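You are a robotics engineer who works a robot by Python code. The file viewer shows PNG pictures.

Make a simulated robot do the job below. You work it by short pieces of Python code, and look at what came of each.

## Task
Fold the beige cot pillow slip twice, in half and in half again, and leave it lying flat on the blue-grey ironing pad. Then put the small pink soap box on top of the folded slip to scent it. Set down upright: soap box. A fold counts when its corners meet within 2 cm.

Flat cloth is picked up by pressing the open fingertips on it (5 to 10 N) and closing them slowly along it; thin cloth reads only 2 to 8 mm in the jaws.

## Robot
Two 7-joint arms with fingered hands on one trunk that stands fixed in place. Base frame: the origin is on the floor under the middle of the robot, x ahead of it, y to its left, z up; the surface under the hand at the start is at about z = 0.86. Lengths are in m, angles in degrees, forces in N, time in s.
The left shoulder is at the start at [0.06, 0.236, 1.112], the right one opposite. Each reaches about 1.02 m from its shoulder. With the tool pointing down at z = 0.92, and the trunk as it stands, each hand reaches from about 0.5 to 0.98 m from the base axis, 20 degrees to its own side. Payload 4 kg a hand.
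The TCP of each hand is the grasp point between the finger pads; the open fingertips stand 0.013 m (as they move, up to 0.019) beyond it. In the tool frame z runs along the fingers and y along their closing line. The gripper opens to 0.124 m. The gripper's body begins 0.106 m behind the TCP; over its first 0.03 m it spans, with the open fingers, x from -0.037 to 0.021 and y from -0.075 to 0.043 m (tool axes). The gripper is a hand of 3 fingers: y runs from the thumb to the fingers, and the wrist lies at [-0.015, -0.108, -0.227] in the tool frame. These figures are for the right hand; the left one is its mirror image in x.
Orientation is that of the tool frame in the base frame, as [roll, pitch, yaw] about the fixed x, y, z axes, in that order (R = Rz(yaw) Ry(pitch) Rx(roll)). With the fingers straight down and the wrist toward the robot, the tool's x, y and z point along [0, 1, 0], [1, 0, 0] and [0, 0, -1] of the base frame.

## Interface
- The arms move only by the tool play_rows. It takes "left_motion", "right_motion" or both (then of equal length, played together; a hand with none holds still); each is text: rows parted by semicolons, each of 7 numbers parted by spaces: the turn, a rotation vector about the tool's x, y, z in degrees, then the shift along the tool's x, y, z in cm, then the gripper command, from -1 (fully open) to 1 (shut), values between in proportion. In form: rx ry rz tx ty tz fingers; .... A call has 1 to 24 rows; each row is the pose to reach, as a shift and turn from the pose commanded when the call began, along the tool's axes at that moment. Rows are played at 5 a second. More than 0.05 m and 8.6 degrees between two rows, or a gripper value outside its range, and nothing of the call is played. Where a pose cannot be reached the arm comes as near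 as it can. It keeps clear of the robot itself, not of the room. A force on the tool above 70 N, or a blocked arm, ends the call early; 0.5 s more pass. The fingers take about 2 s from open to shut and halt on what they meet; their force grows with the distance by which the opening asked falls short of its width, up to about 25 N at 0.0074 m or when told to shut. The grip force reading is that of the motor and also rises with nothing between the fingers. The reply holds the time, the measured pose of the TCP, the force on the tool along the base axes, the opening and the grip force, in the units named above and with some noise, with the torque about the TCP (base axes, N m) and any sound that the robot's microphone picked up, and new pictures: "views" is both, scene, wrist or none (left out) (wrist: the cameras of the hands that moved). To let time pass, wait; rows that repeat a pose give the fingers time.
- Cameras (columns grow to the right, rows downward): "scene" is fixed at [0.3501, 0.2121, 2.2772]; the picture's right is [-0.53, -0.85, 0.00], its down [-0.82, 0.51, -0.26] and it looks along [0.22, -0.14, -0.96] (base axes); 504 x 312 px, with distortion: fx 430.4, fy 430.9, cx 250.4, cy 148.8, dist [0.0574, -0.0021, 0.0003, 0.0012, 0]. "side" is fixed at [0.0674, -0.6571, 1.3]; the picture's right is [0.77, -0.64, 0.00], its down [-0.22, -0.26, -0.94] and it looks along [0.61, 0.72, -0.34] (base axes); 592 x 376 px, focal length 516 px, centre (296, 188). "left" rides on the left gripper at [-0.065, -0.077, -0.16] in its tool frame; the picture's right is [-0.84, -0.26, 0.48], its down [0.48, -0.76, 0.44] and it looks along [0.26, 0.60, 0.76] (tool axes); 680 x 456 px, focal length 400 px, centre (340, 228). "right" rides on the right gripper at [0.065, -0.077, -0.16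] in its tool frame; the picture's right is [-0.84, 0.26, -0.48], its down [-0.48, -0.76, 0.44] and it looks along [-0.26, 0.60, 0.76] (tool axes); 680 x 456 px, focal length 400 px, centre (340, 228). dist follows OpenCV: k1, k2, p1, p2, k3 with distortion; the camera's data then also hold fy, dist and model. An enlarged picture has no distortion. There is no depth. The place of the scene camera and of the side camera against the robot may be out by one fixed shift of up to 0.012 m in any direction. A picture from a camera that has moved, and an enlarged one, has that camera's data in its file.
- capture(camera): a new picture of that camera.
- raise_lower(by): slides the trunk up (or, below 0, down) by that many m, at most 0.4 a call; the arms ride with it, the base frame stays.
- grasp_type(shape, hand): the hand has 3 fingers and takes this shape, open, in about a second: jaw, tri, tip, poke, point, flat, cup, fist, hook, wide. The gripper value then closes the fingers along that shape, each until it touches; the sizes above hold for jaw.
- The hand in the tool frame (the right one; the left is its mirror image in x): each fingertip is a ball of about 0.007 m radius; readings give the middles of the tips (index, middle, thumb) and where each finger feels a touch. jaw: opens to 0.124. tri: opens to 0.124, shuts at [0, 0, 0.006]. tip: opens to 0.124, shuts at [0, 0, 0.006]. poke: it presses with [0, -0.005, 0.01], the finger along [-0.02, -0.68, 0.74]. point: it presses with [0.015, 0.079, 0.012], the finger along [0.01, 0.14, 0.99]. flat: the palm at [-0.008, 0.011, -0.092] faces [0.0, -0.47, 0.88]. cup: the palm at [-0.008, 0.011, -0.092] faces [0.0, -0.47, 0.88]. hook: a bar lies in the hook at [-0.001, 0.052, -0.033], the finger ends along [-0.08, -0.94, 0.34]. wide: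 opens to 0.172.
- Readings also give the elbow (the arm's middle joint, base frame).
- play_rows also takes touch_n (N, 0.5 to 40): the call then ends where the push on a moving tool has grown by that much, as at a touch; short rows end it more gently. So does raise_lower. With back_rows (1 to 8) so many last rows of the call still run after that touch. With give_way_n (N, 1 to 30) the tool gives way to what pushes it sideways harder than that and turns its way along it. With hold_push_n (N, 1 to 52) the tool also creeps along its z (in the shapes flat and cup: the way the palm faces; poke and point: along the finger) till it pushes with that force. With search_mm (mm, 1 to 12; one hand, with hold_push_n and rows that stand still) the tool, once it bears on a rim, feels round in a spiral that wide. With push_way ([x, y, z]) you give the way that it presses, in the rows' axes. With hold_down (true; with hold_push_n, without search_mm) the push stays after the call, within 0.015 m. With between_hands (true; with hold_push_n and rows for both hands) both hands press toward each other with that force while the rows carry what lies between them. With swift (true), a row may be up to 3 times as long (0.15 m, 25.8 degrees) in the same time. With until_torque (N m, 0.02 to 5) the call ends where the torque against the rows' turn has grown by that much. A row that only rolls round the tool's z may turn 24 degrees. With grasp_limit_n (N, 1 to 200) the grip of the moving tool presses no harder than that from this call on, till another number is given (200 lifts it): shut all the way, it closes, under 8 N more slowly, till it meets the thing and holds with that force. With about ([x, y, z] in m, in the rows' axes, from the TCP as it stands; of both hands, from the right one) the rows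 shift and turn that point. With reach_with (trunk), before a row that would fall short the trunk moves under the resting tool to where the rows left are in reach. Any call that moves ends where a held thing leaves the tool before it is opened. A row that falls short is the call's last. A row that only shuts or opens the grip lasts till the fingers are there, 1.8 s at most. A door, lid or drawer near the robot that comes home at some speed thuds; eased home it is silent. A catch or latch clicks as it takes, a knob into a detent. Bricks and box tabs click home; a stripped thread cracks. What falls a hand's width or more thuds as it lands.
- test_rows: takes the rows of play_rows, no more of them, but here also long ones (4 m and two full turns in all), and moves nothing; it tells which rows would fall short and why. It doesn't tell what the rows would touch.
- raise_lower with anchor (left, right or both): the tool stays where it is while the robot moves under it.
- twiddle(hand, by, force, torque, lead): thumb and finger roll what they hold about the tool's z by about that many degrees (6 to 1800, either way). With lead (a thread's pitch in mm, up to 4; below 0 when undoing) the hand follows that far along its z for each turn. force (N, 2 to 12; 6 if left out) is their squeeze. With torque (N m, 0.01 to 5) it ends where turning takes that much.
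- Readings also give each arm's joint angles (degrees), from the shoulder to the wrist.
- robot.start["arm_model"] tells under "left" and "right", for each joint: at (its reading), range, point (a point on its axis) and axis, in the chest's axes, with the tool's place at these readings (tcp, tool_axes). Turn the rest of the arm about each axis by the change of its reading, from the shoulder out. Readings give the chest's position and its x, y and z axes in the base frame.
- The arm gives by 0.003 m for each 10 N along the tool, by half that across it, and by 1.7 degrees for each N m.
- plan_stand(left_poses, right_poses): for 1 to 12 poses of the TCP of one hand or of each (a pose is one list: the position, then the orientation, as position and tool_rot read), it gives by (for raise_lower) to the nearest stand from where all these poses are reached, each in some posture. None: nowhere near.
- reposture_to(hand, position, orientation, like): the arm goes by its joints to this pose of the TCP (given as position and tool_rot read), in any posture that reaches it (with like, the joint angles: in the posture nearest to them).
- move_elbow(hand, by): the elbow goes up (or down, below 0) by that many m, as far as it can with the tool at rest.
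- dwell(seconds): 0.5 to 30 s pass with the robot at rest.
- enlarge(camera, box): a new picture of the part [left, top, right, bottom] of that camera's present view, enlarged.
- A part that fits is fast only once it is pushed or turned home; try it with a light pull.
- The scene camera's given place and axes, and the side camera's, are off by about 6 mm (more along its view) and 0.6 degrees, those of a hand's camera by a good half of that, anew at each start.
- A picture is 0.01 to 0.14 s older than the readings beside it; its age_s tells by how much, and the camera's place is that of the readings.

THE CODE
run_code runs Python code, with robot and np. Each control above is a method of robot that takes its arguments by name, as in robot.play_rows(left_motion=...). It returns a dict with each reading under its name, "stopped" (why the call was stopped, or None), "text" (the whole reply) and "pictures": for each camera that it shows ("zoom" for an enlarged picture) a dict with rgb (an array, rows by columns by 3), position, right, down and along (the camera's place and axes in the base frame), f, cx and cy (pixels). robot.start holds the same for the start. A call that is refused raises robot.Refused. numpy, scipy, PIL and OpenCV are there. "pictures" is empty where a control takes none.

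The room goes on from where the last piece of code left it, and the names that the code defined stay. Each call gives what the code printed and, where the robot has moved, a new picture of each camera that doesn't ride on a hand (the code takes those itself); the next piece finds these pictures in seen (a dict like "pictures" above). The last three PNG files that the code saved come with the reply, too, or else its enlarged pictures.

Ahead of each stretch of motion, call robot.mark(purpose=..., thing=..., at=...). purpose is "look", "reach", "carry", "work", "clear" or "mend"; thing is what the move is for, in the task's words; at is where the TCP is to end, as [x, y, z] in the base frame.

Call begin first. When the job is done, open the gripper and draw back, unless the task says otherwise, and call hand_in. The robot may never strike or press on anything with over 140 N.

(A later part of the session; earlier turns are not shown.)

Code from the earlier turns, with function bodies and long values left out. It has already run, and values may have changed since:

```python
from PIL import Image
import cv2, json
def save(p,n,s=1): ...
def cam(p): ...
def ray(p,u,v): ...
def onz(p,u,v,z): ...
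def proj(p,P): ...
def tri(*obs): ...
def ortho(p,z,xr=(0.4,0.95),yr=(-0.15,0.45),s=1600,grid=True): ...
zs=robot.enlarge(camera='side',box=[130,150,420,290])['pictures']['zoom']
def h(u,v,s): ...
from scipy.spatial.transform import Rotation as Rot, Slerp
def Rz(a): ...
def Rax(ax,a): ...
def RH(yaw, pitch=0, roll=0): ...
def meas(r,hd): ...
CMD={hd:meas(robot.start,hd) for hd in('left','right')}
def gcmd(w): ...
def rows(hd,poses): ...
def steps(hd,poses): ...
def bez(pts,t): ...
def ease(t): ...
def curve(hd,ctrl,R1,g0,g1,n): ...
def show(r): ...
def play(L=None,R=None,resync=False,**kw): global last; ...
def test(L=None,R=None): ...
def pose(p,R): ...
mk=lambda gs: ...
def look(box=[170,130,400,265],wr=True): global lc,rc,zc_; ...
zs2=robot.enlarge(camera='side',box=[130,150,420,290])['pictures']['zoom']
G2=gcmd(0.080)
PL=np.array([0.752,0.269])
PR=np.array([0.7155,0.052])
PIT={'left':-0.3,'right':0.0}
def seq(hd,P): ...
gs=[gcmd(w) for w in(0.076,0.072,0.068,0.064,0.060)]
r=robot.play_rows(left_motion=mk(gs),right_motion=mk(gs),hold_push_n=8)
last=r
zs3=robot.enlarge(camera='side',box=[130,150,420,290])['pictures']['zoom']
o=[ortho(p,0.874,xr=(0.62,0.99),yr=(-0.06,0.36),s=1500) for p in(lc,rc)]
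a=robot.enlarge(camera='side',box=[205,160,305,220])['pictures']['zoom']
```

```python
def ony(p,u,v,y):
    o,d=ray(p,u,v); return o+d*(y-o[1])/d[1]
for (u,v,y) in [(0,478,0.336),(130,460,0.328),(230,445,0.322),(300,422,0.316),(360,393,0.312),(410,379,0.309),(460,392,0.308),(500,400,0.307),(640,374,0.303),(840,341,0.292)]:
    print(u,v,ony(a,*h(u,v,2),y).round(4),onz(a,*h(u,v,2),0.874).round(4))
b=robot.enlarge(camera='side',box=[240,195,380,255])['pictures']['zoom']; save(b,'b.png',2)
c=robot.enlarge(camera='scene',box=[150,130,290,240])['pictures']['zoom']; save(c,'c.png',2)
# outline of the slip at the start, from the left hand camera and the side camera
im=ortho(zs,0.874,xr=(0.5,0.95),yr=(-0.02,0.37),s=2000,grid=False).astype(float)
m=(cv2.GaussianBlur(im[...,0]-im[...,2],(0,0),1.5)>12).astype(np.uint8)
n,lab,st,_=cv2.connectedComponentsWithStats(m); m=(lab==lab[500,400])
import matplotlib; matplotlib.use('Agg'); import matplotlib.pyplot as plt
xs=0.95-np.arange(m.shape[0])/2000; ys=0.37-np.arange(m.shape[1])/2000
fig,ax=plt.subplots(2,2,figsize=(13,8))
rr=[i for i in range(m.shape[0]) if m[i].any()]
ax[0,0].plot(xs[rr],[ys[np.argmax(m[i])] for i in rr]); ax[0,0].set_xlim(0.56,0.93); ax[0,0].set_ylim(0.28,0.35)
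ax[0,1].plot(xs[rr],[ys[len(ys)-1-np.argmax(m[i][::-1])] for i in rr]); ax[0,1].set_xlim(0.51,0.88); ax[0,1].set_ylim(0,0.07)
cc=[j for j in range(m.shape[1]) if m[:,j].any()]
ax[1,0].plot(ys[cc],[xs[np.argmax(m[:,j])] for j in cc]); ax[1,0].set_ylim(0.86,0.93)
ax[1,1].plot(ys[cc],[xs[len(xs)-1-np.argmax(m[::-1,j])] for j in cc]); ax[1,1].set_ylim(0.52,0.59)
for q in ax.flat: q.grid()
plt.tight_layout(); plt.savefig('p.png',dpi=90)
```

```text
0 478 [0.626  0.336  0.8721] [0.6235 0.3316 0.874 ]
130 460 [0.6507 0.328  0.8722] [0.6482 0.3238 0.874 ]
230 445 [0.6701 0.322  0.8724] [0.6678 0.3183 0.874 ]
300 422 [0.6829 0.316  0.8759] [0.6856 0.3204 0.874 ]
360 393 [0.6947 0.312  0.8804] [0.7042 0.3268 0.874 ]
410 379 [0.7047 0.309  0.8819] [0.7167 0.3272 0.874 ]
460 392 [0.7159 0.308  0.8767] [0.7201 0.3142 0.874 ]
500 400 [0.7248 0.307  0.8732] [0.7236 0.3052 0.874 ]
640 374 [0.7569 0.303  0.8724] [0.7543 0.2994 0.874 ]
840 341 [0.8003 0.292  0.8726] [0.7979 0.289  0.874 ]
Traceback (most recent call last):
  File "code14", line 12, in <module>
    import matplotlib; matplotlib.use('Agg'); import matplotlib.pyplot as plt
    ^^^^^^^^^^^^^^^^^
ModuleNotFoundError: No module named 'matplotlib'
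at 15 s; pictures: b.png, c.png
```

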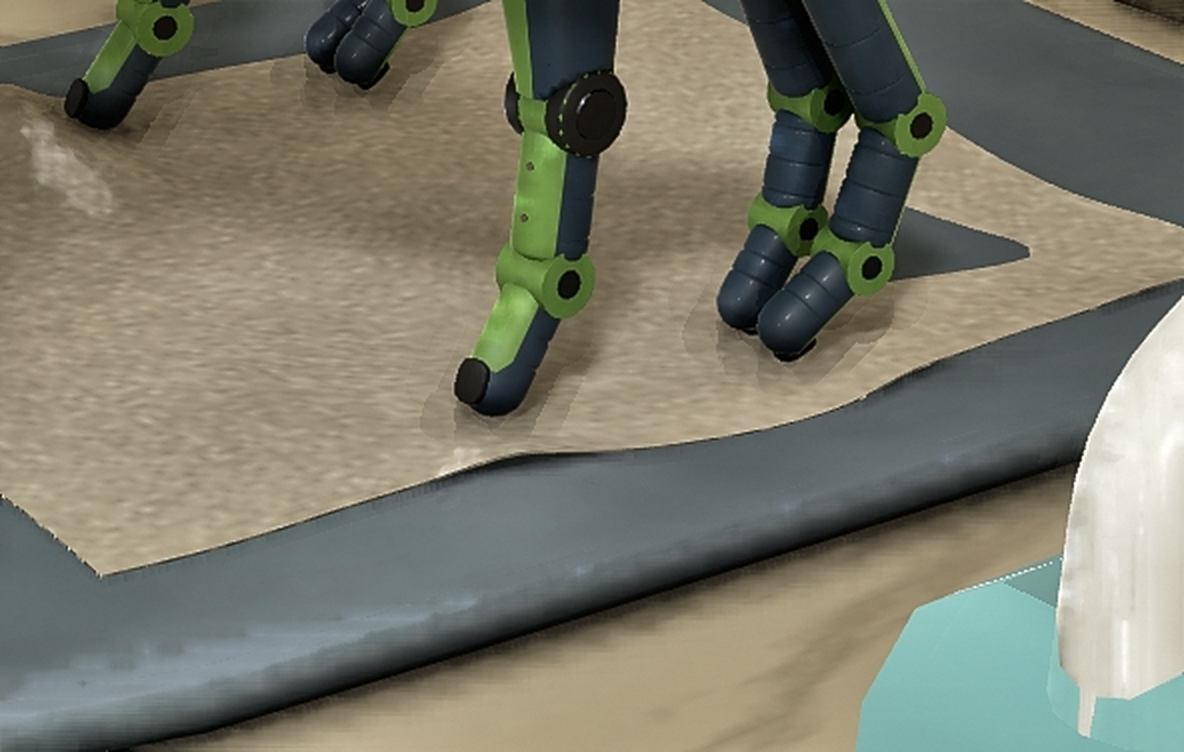

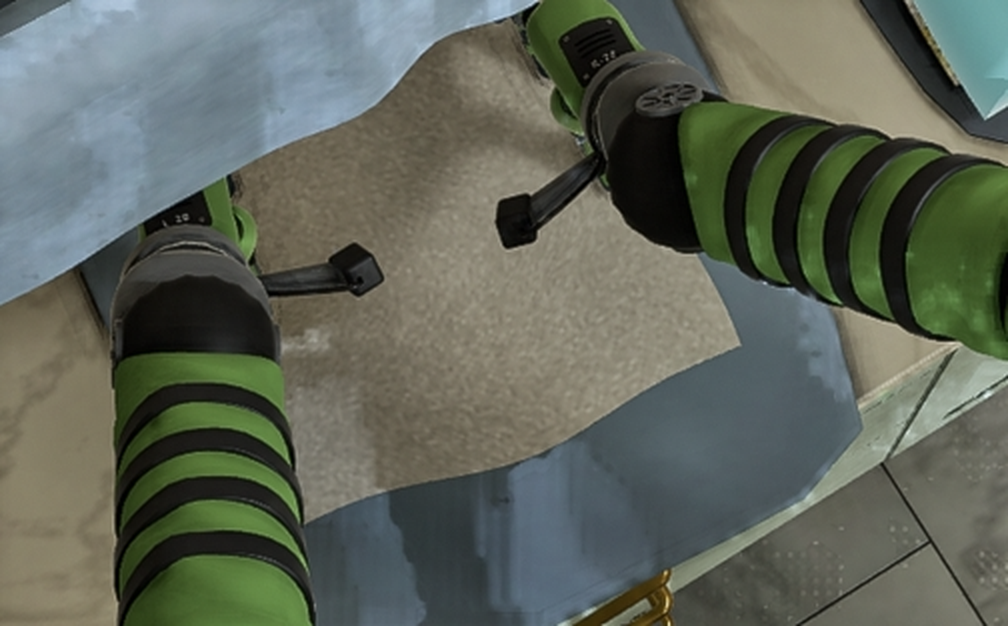

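```python
for hd in('left','right'): CMD[hd]=meas(last,hd)
def relrows(ws,dy,dp):
    # ws openings, dy shift along tool y (m), dp pitch change (deg, >0 lowers the thumb); lists per row
    return '; '.join('%.3f 0 0 0 %.3f 0 %.4f'%(-p,y*100,gcmd(w)) for w,y,p in zip(ws,dy,dp))
print(np.degrees(Rot.from_matrix(RH(-8,0).T@RH(-8,1)).as_rotvec()))
n=5
r=robot.play_rows(left_motion=relrows([0.06]*n,[0]*n,[-0.4]*n),right_motion=relrows([0.06]*n,[0]*n,[-0.5]*n),hold_push_n=8); last=r
show(r)
```

```text
[-1.00000000e+00  1.82114488e-18  2.52823847e-16]
t 16.7 stopped None
left position=[0.7521, 0.2679, 0.8857] tool_rot=[-179.2, -0.1, 82.0] contact_force=[-2.7, -0.4, 9.2] torque=[0.01, 0.11, -0.01] width=0.0597 grasp_force=0.1 elbow=[0.3609, 0.3514, 1.3485] joint angles=[5.7, 43.6, 0.5, 91.6, -50.1, 11.3, 26.5] fingertips=[[-0.0083, 0.0365, 0.0049], [0.0086, 0.0374, 0.0052], [0.0006, -0.0385, 0.0065]]
right position=[0.7131, 0.0544, 0.8847] tool_rot=[-179.3, -0.4, 82.1] contact_force=[-2.5, 0.0, 8.9] torque=[-0.01, -0.07, 0.01] width=0.059 grasp_force=0.0 elbow=[0.3483, -0.0866, 1.3476] joint angles=[-39.8, 59.7, -20.4, 85.9, -55.4, 24.5, 82.8] fingertips=[[0.0085, 0.0367, 0.0049], [-0.0093, 0.0366, 0.0042], [0.0003, -0.038, 0.0061]]
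{'left_mean force': [-0.95, -0.42, 8.63], 'right_mean force': [-1.32, 0.45, 7.33], "left joints allow a turn about the tool's z of": [110.0, -150.0], "right joints allow a turn about the tool's z of": [90.0, -140.0]}
at 17 s; pictures: scene, side
```

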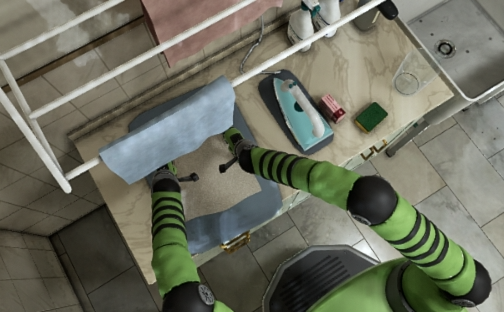

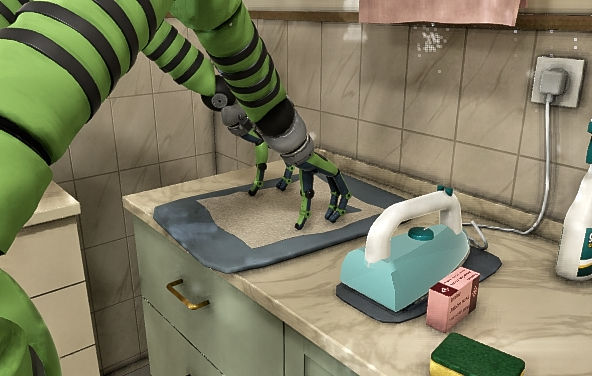

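```python
ws=[0.055,0.05,0.045,0.04]; f=np.array([0.4,0.7,0.9,1.0])
r=robot.play_rows(left_motion=relrows(ws,[0]*4,-1.0*f),right_motion=relrows(ws,[0]*4,-0.7*f),hold_push_n=8); last=r
show(r)
def look2(prev):
    global lc,rc
    z=robot.enlarge(camera='side',box=[130,150,420,290])['pictures']['zoom']
    o=[ortho(p,0.874,xr=(0.42,0.99),yr=(-0.06,0.40),s=1300) for p in(prev,z)]
    Image.fromarray(np.hstack(o)).save('o1.png')
    a=robot.enlarge(camera='side',box=[215,160,375,250])['pictures']['zoom']; save(a,'a.png',2)
    lc=robot.capture(camera='left')['pictures']['left']; rc=robot.capture(camera='right')['pictures']['right']
    Image.fromarray(np.hstack([lc['rgb'],rc['rgb']]).astype(np.uint8)).save('w.png')
    return z
zs4=look2(zs3)
```

```text
t 18.2 stopped None
left position=[0.7529, 0.268, 0.8863] tool_rot=[-178.3, -0.2, 81.9] contact_force=[2.6, -0.4, 3.4] torque=[0.0, 0.06, -0.01] width=0.0434 grasp_force=6.4 elbow=[0.3609, 0.3549, 1.3403] joint angles=[6.4, 43.8, 1.7, 90.8, -49.5, 13.1, 25.6] fingertips=[[-0.0072, 0.0264, 0.0052], [0.0092, 0.0269, 0.0053], [-0.0001, -0.0322, 0.0062]]
right position=[0.7154, 0.054, 0.8865] tool_rot=[-178.5, -0.2, 82.2] contact_force=[0.1, -0.2, 6.4] torque=[0.04, 0.05, -0.03] width=0.0161 grasp_force=2.4 elbow=[0.3513, -0.0897, 1.3441] joint angles=[-38.8, 59.4, -19.1, 85.2, -54.5, 25.8, 81.0] fingertips=[[0.0074, 0.0134, 0.003], [-0.0094, 0.0151, 0.0056], [-0.0002, -0.0119, 0.0081]]
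{'right_touch': [None, None, [0.0, -0.0104, 0.0146]], "left joints allow a turn about the tool's z of": [110.0, -140.0], "right joints allow a turn about the tool's z of": [90.0, -140.0]}
at 19 s; pictures: scene, side, o1.png, a.png, w.png
```

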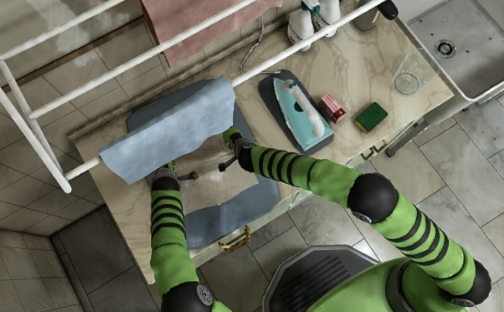

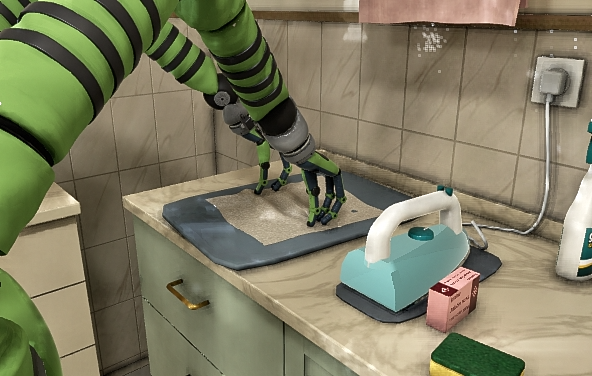

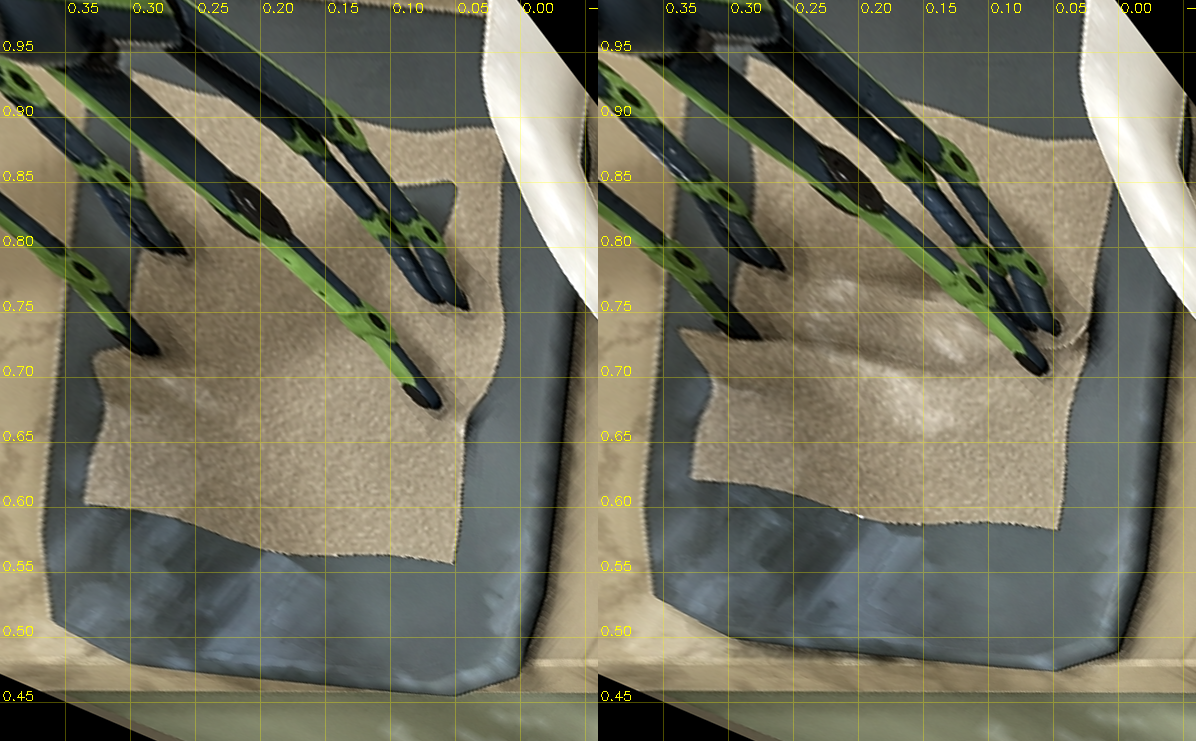

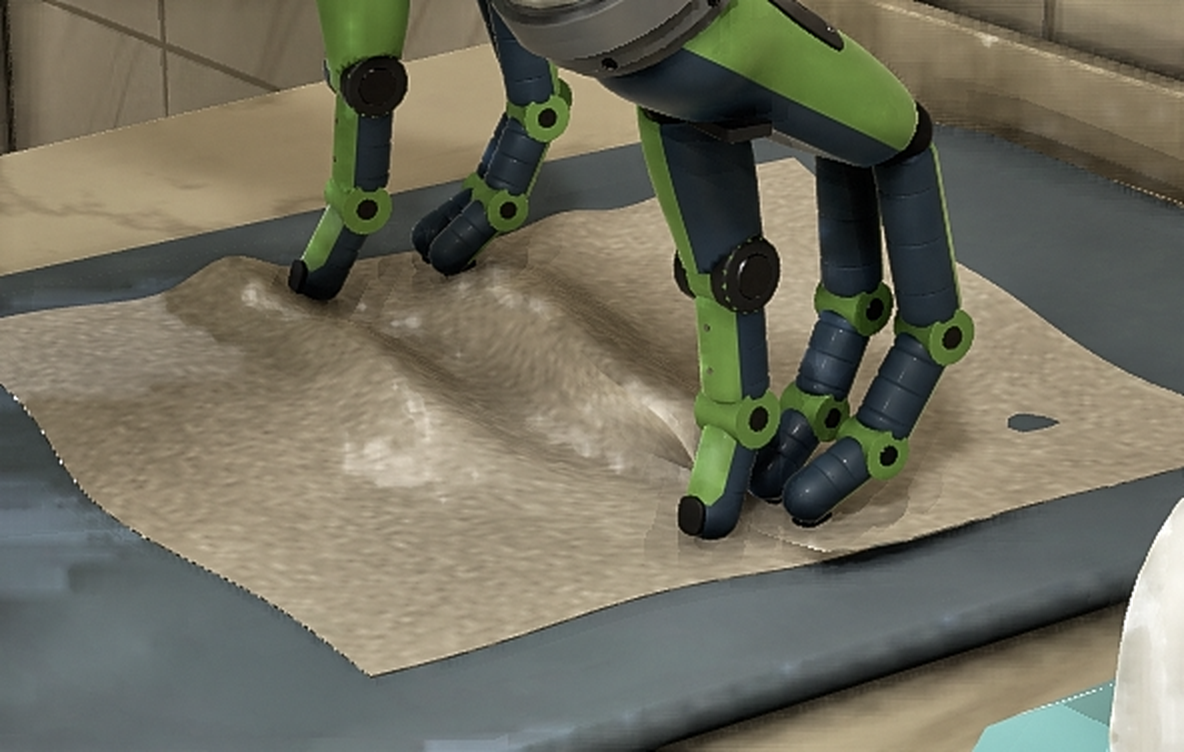

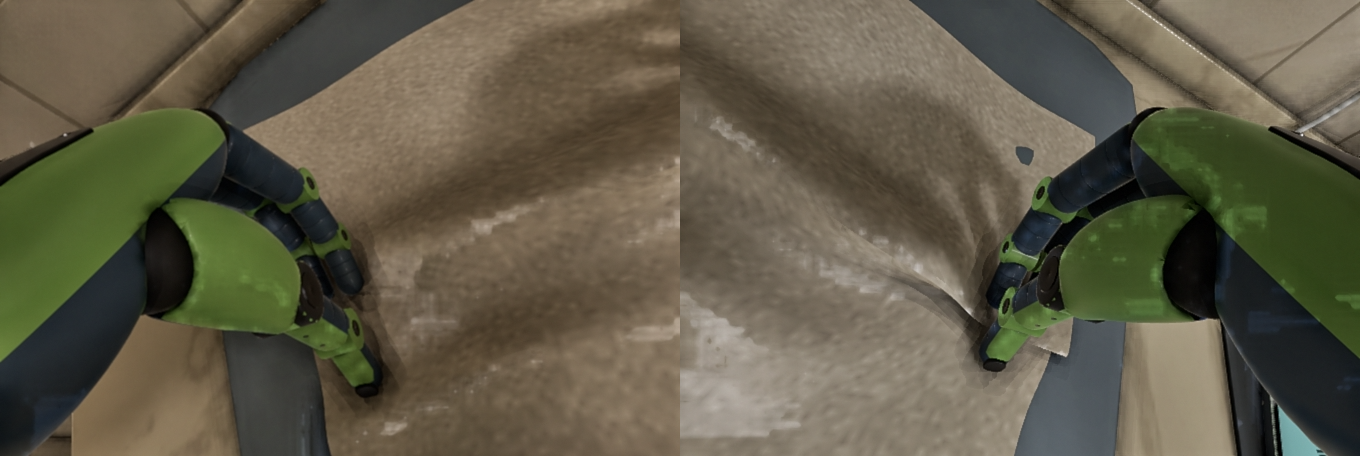

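```python
r=robot.dwell(seconds=0.5); last=r; show(r)
a=robot.enlarge(camera='right',box=[220,230,440,400])['pictures']['zoom']; save(a,'a.png',1.6)
b=robot.enlarge(camera='left',box=[270,230,490,420])['pictures']['zoom']; save(b,'b.png',1.6)
c=robot.enlarge(camera='side',box=[280,185,370,240])['pictures']['zoom']; save(c,'c.png',2)
```

```text
t 19.6 stopped None
left position=[0.7523, 0.2683, 0.8863] tool_rot=[-178.3, -0.2, 82.1] contact_force=[-0.2, -0.5, 5.1] torque=[0.0, 0.14, 0.03] width=0.0301 grasp_force=1.2 elbow=[0.3609, 0.3549, 1.3403] joint angles=[6.4, 43.7, 1.8, 90.8, -49.5, 13.3, 25.6] fingertips=[[-0.0082, 0.0191, 0.0048], [0.009, 0.0209, 0.0052], [0.0004, -0.024, 0.0084]]
right position=[0.7156, 0.0535, 0.886] tool_rot=[-178.7, -0.2, 82.1] contact_force=[0.5, 1.3, 5.4] torque=[0.03, -0.01, -0.06] width=0.0099 grasp_force=0.4 elbow=[0.3485, -0.0896, 1.3457] joint angles=[-38.9, 59.5, -19.3, 85.3, -54.7, 25.6, 81.3] fingertips=[[0.0077, 0.0123, 0.0043], [-0.0083, 0.0119, 0.0042], [0.0003, -0.0104, 0.0073]]
{'left_mean force': [-0.17, -0.2, 5.95], 'right_mean force': [0.73, 0.6, 5.77], 'right_touch': [None, None, [0.0005, -0.0108, 0.0144]]}
at 20 s; pictures: scene, side, a.png, b.png, c.png
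```

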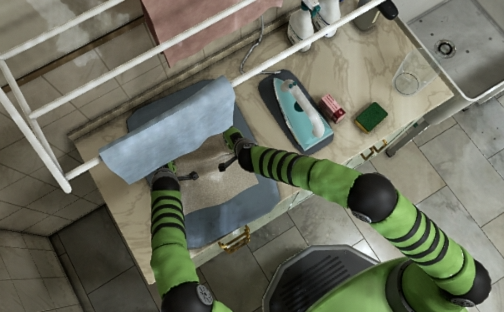

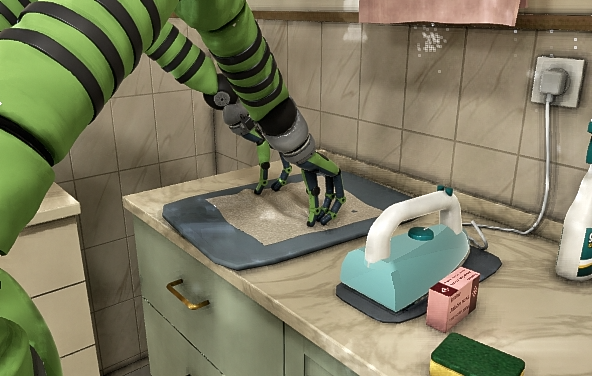

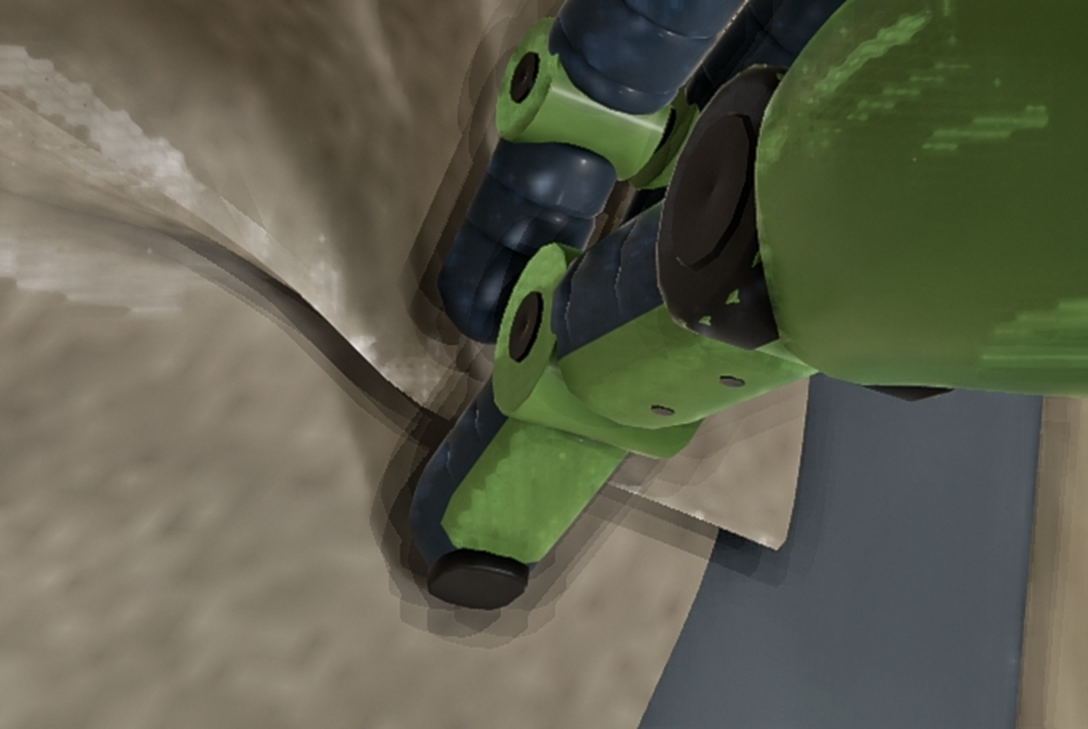

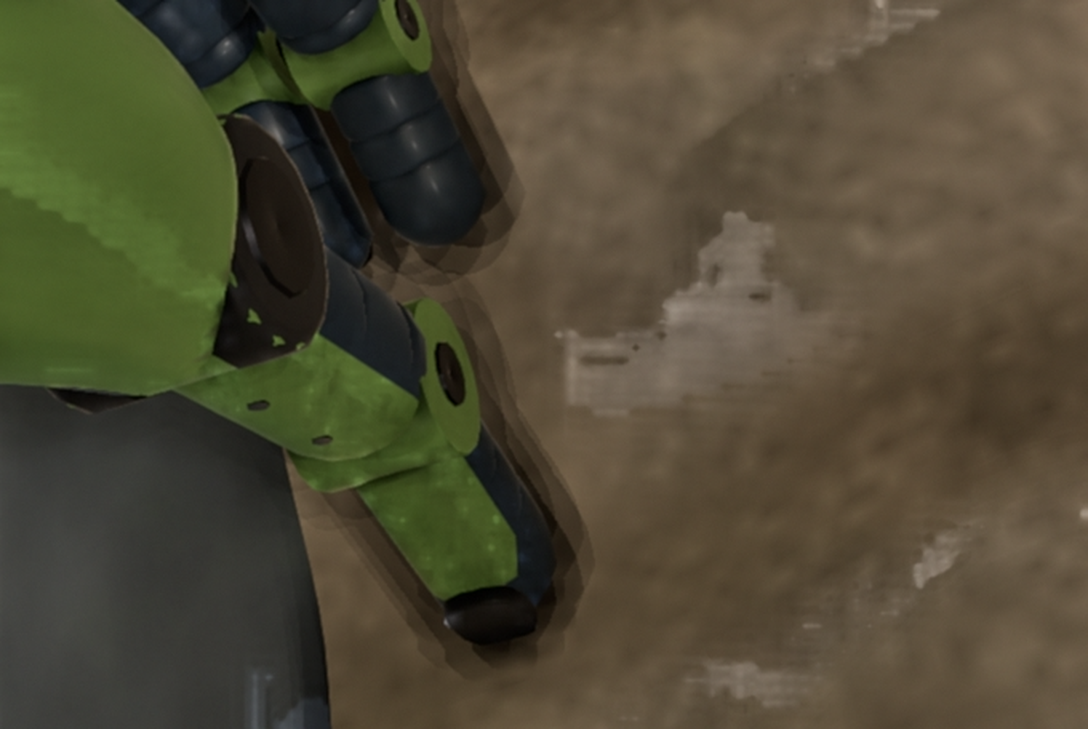

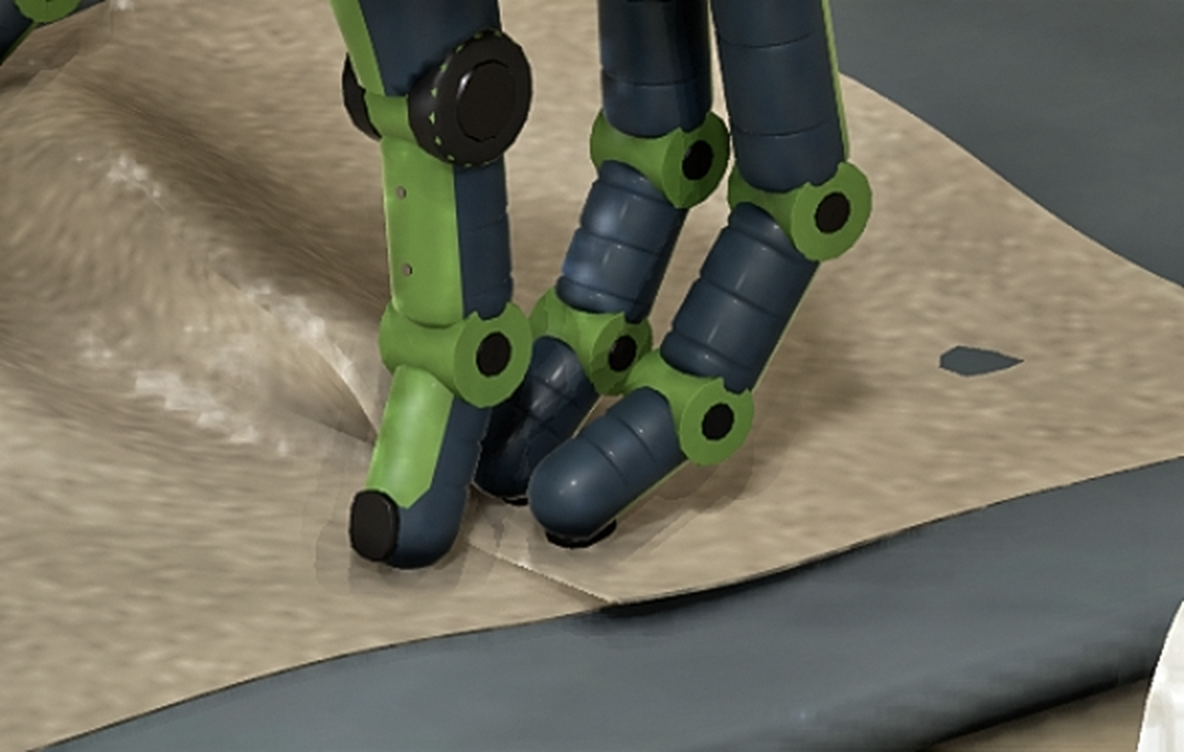

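```python
robot.mark(purpose='mend',thing='blue-grey ironing pad',at=[0.705,0.275,0.886])
n=12; f=np.array([ease((i+1)/n) for i in range(n)])
wl=np.clip(0.028-0.005*np.arange(n),0,1); wr=np.clip(0.005-0.005*np.arange(n),0,1)
r=robot.play_rows(left_motion=relrows(wl,-0.050*f,-0.8*f),right_motion=relrows(wr,-0.042*f,0*f),hold_push_n=7); last=r
show(r)
zs5=look2(zs)
```

```text
t 21.7 stopped stopped in row 8 (left hand): the held thing left the tool; the commanded pose is now the measured one
left position=[0.7265, 0.2716, 0.8873] tool_rot=[-177.8, -0.2, 82.2] contact_force=[-0.5, -0.5, 0.3] torque=[0.0, 0.02, -0.01] width=0.0001 grasp_force=24.4 elbow=[0.3487, 0.3534, 1.3608] joint angles=[4.4, 40.8, -1.7, 96.3, -50.2, 10.4, 27.5] fingertips=[[-0.0086, 0.0061, 0.0034], [0.0093, 0.0079, 0.0036], [0.001, 0.001, 0.0058]]
right position=[0.6938, 0.0569, 0.8844] tool_rot=[-178.7, -0.1, 82.2] contact_force=[0.3, -0.9, 0.2] torque=[-0.01, 0.0, 0.03] width=0.0 grasp_force=25.3 elbow=[0.3371, -0.0808, 1.3544] joint angles=[-42.5, 58.4, -22.0, 89.7, -55.8, 23.7, 85.1] fingertips=[[0.008, -0.0049, 0.0016], [-0.01, -0.0023, 0.0031], [0.0007, 0.0134, 0.0049]]
{"left joints allow a turn about the tool's z of": [130.0, -160.0], "right joints allow a turn about the tool's z of": [100.0, -150.0], 'stopped in row 8 (left hand)': 'the held thing left the tool; the commanded pose is now the measured one'}
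at 24 s; pictures: scene, side, o1.png, a.png, w.png
```

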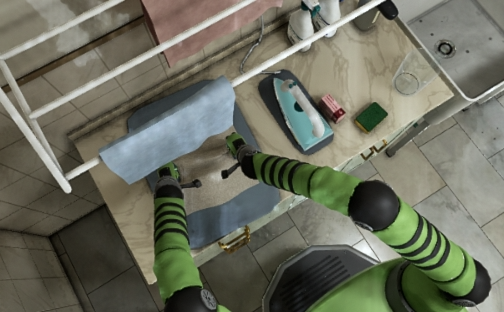

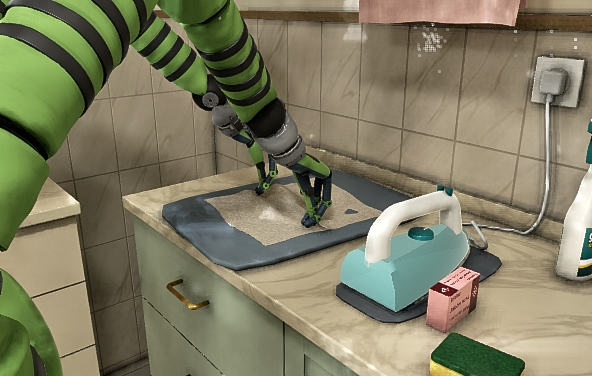

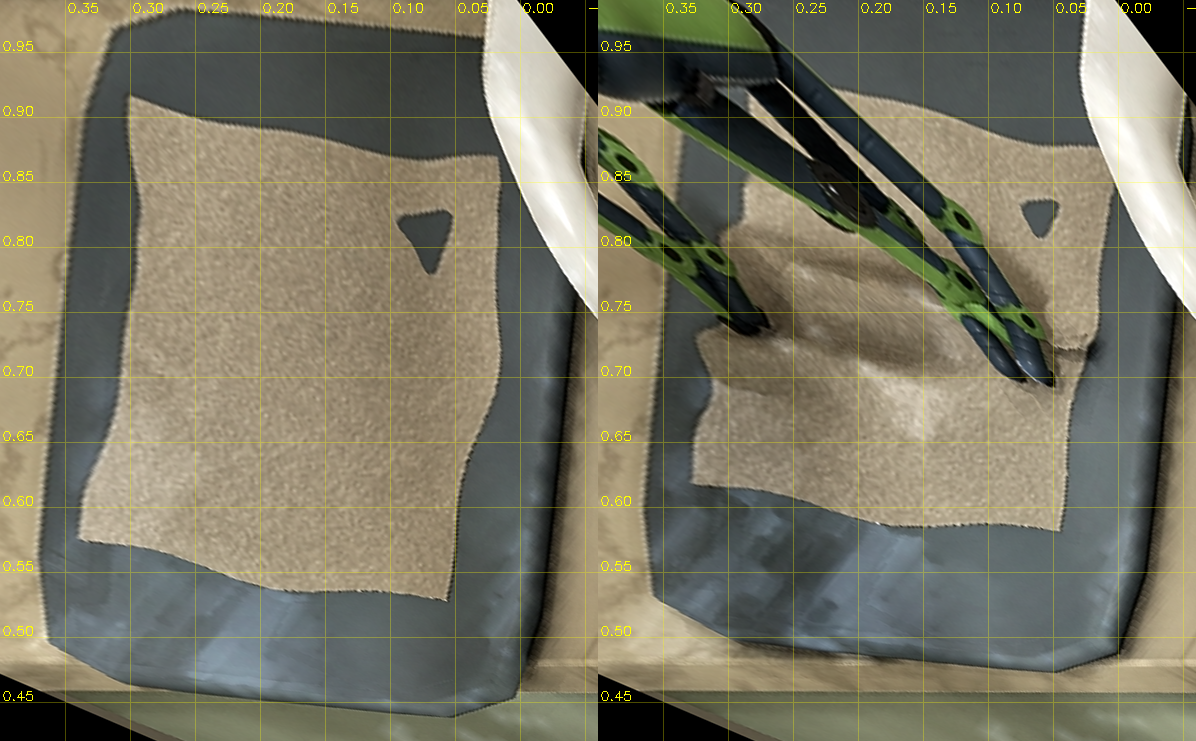

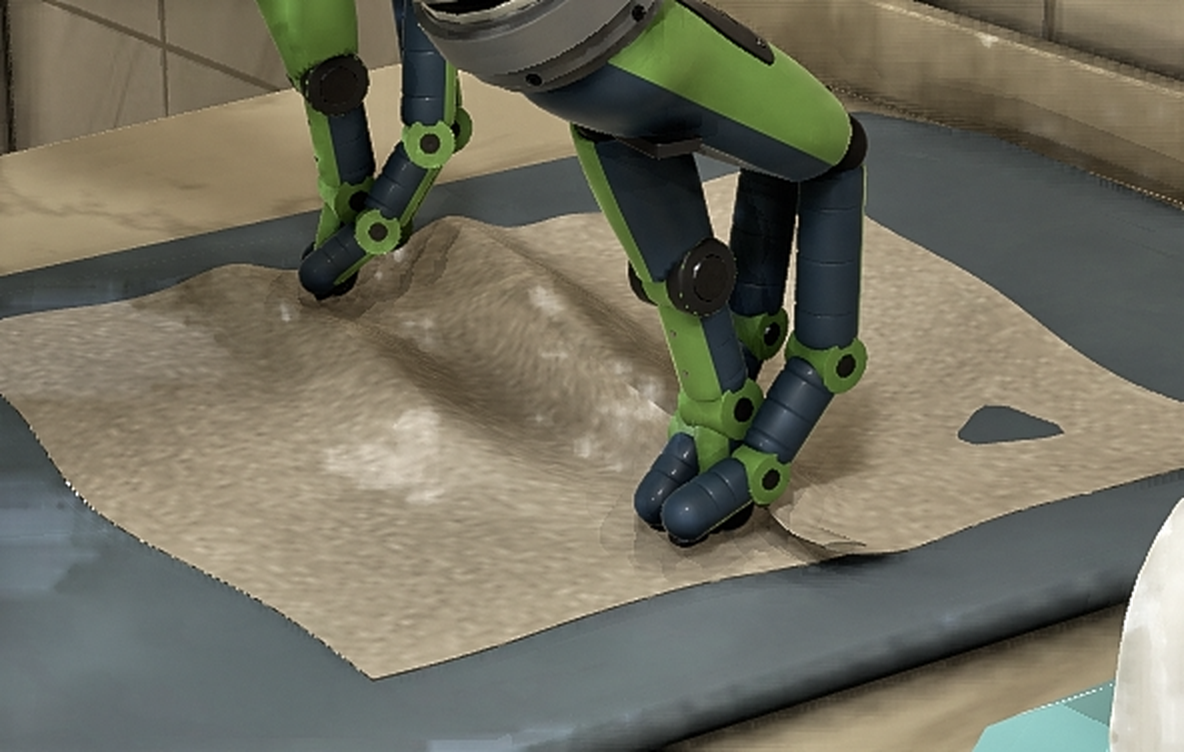

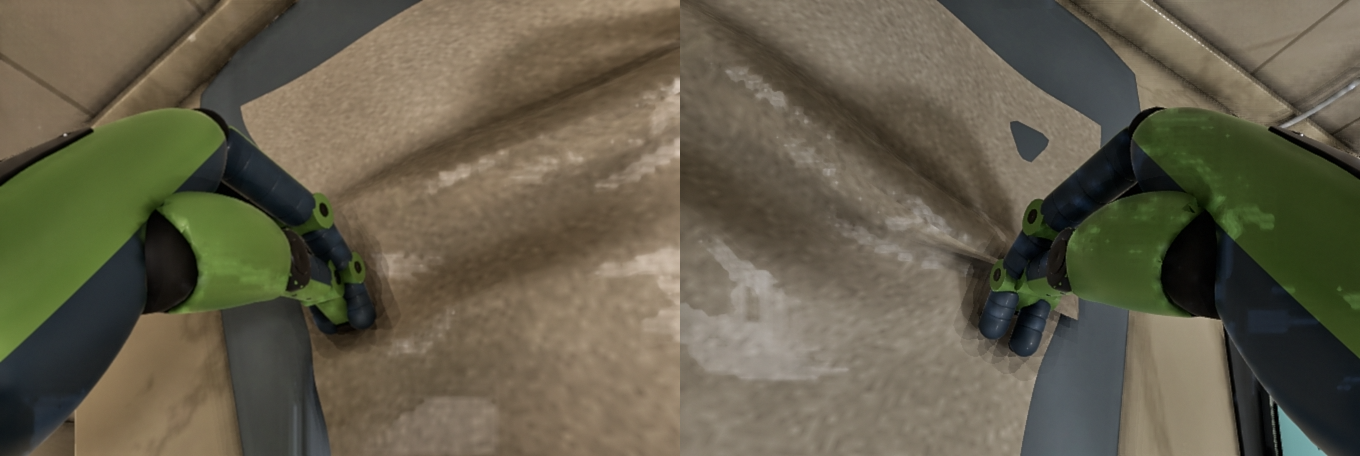

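```python
for hd in('left','right'): CMD[hd]=meas(last,hd)
robot.mark(purpose='mend',thing='beige cot pillow slip',at=[0.77,0.262,0.935])
def lift_open(hd,P,R1,w1,n=9):
    p0=CMD[hd][0]
    c=curve(hd,[p0+[0,0,0.05],P],R1,1,1,n)
    ws=[0,0,0.012,0.028,0.044,0.06,0.074,w1,w1]
    return [(p,R,gcmd(w)) for (p,R,g),w in zip(c,ws)]
Lp=lift_open('left',[0.77,0.262,0.935],RH(-10,0),0.08); Rp=lift_open('right',[0.73,0.062,0.935],RH(-10,0),0.08)
r=play(Lp,Rp)
zs6=look2(zs)
```

```text
t 26.2 stopped None
left position=[0.7719, 0.2629, 0.9357] tool_rot=[179.9, 0.0, 79.7] contact_force=[0.4, -0.8, 0.1] torque=[0.02, 0.01, 0.04] width=0.0718 grasp_force=0.1 elbow=[0.3504, 0.3717, 1.3476] joint angles=[9.6, 41.6, 9.0, 87.6, -46.0, 18.1, 18.2] fingertips=[[-0.0081, 0.0445, 0.0052], [0.0087, 0.0417, 0.0053], [0.0002, -0.0439, 0.005]]
right position=[0.7309, 0.0625, 0.9354] tool_rot=[179.6, 0.0, 80.1] contact_force=[-0.4, -0.6, -0.2] torque=[0.02, 0.02, 0.05] width=0.0598 grasp_force=0.0 elbow=[0.3436, -0.0937, 1.356] joint angles=[-39.5, 57.4, -18.0, 81.0, -51.3, 31.8, 77.5] fingertips=[[0.0091, 0.0365, 0.0058], [-0.0098, 0.0398, 0.004], [-0.0026, -0.0357, 0.0074]]
{"left joints allow a turn about the tool's z of": [100.0, -140.0], "right joints allow a turn about the tool's z of": [80.0, -130.0]}
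at 26 s; pictures: scene, side, o1.png, a.png, w.png
```

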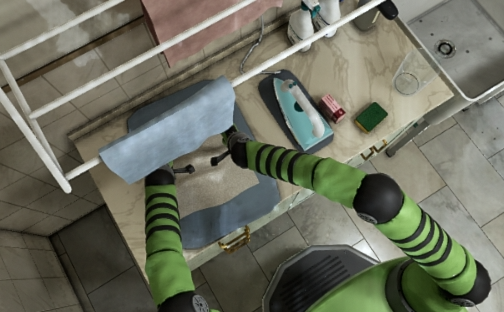

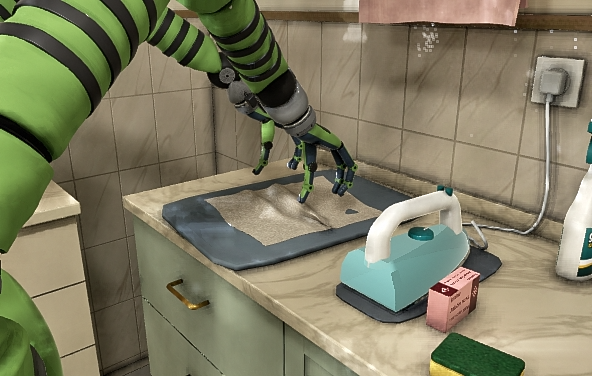

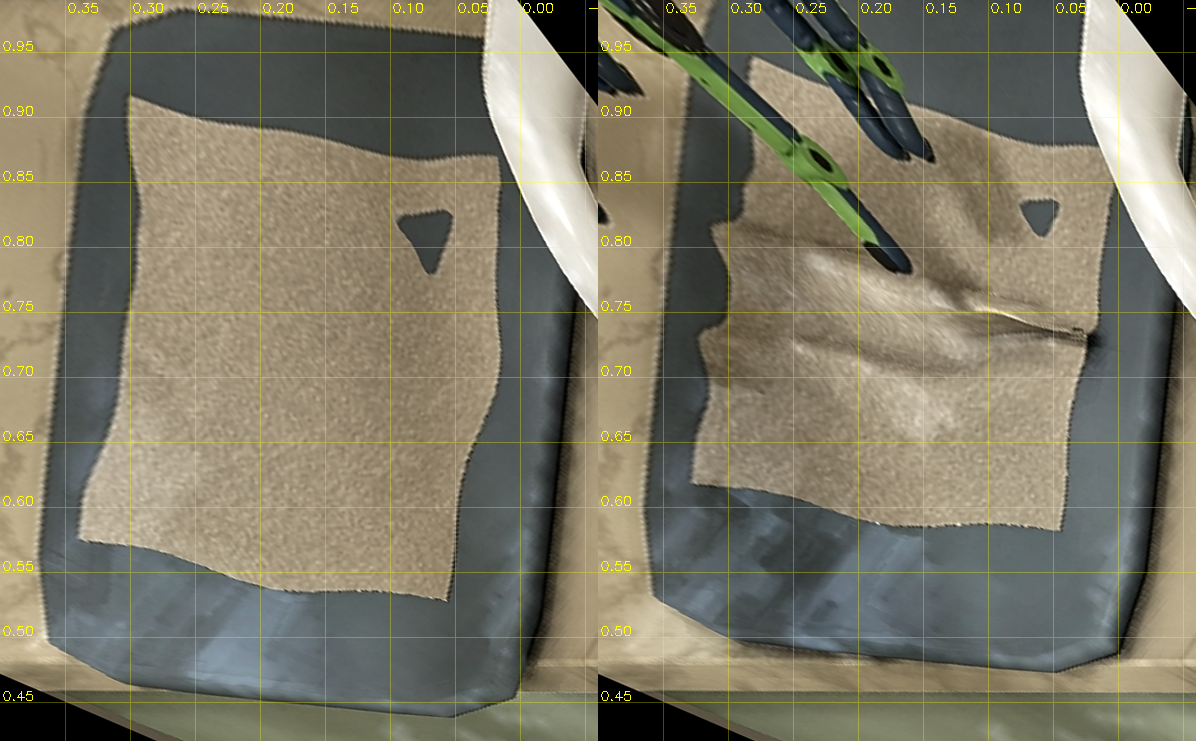

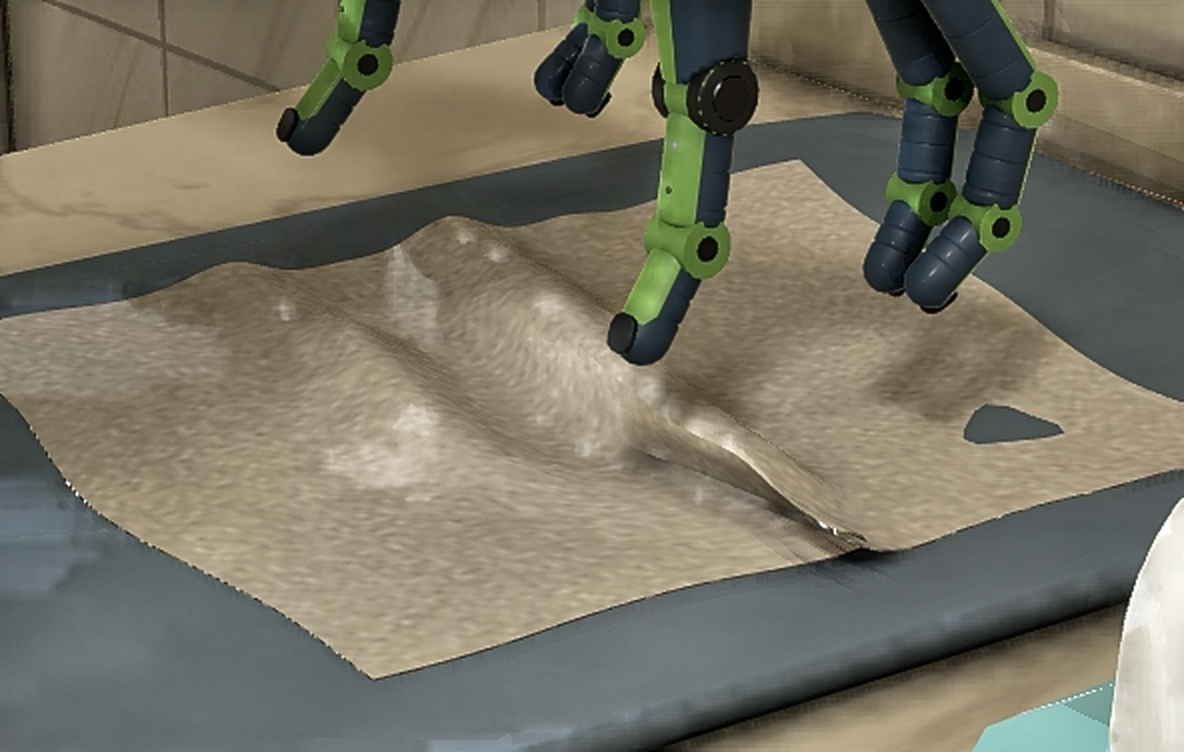

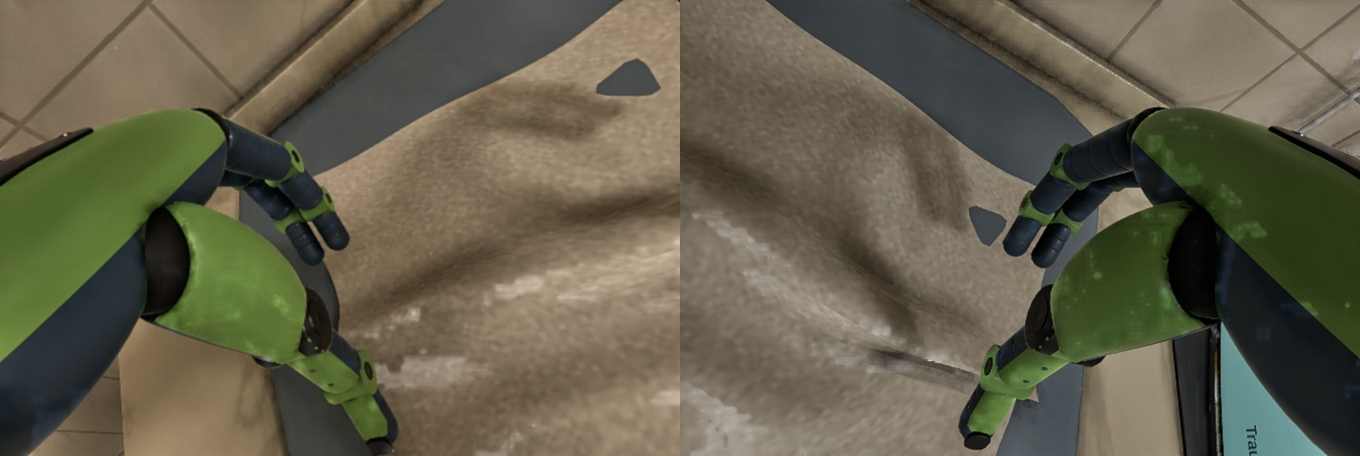

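```python
lc=robot.capture(camera='left')['pictures']['left']; rc=robot.capture(camera='right')['pictures']['right']
za=robot.enlarge(camera='side',box=[195,170,385,255])['pictures']['zoom']
def gray(im): return im.astype(np.float32).mean(-1)
def bp(g,s1=1.0,s2=4): 
    g=cv2.GaussianBlur(g,(0,0),s1); d=g-cv2.GaussianBlur(g,(0,0),s2); return d/np.sqrt(cv2.GaussianBlur(d*d,(0,0),8)+0.05)
XR=(0.56,0.96);YR=(-0.01,0.35);S=1000
def sweep(p,q,zs_,win=7):
    sc=[]
    for z in zs_:
        A=ortho(p,z,XR,YR,S,False);B=ortho(q,z,XR,YR,S,False)
        v=((A.sum(-1)>0)&(B.sum(-1)>0)).astype(np.float32)
        a,b=bp(gray(A),0.8,3),bp(gray(B),0.8,3)
        sc.append(cv2.GaussianBlur(a*b*v,(0,0),win))
    return np.array(sc)
# relative misalignment of the two hand cameras on the flat far half
best=[]
for z in (0.873,):
    A=bp(gray(ortho(lc,z,(0.82,0.87),(0.12,0.22),2000,False)),1.5,6);B=bp(gray(ortho(rc,z,(0.80,0.89),(0.10,0.24),2000,False)),1.5,6)
    m=cv2.matchTemplate(B,A,cv2.TM_CCOEFF_NORMED); i=np.unravel_index(m.argmax(),m.shape); print(m.max(),(np.array(i)-40)/2000)
dx,dy=(np.array(i)-40)/2000
rc2=dict(rc); rc2['position']=np.array(rc['position'])+[dx,dy,0]
Z=np.arange(0.866,0.906,0.001); sc=sweep(lc,rc2,Z,5)
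Hm=Z[sc.argmax(0)]; conf=sc.max(0)
vis=cv2.applyColorMap(np.clip((Hm-0.866)/0.04*255,0,255).astype(np.uint8),cv2.COLORMAP_TURBO)[...,::-1].copy(); vis[conf<0.25]=0
Image.fromarray(np.hstack([cv2.resize(vis,None,fx=1.5,fy=1.5),ortho(lc,0.873,XR,YR,1500)[:600,:540],ortho(rc,0.873,XR,YR,1500)[:600,:540]])).save('h.png')
for y in (0.24,0.21,0.18,0.15,0.12):
    j=int((YR[1]-y)*S); print(y,' '.join('%.2f:%d'%(XR[1]-i/S,round((Hm[i,j]-0.873)*1000)) for i in range(100,290,10) if conf[i,j]>0.25))
save(za,'za.png',2)
```

```text
0.9385613 [0.004  0.0005]
Traceback (most recent call last):
  File "code20", line 26, in <module>
    Image.fromarray(np.hstack([cv2.resize(vis,None,fx=1.5,fy=1.5),ortho(lc,0.873,XR,YR,1500)[:600,:540],ortho(rc,0.873,XR,YR,1500)[:600,:540]])).save('h.png')
                    ~~~~~~~~~^^^^^^^^^^^^^^^^^^^^^^^^^^^^^^^^^^^^^^^^^^^^^^^^^^^^^^^^^^^^^^^^^^^^^^^^^^^^^^^^^^^^^^^^^^^^^^^^^^^^^^^^^^^^^^^^^^
ValueError: all the input array dimensions except for the concatenation axis must match exactly, but along dimension 0, the array at index 0 has size 598 and the array at index 1 has size 599
at 26 s; pictures: 069_zoom.png
```

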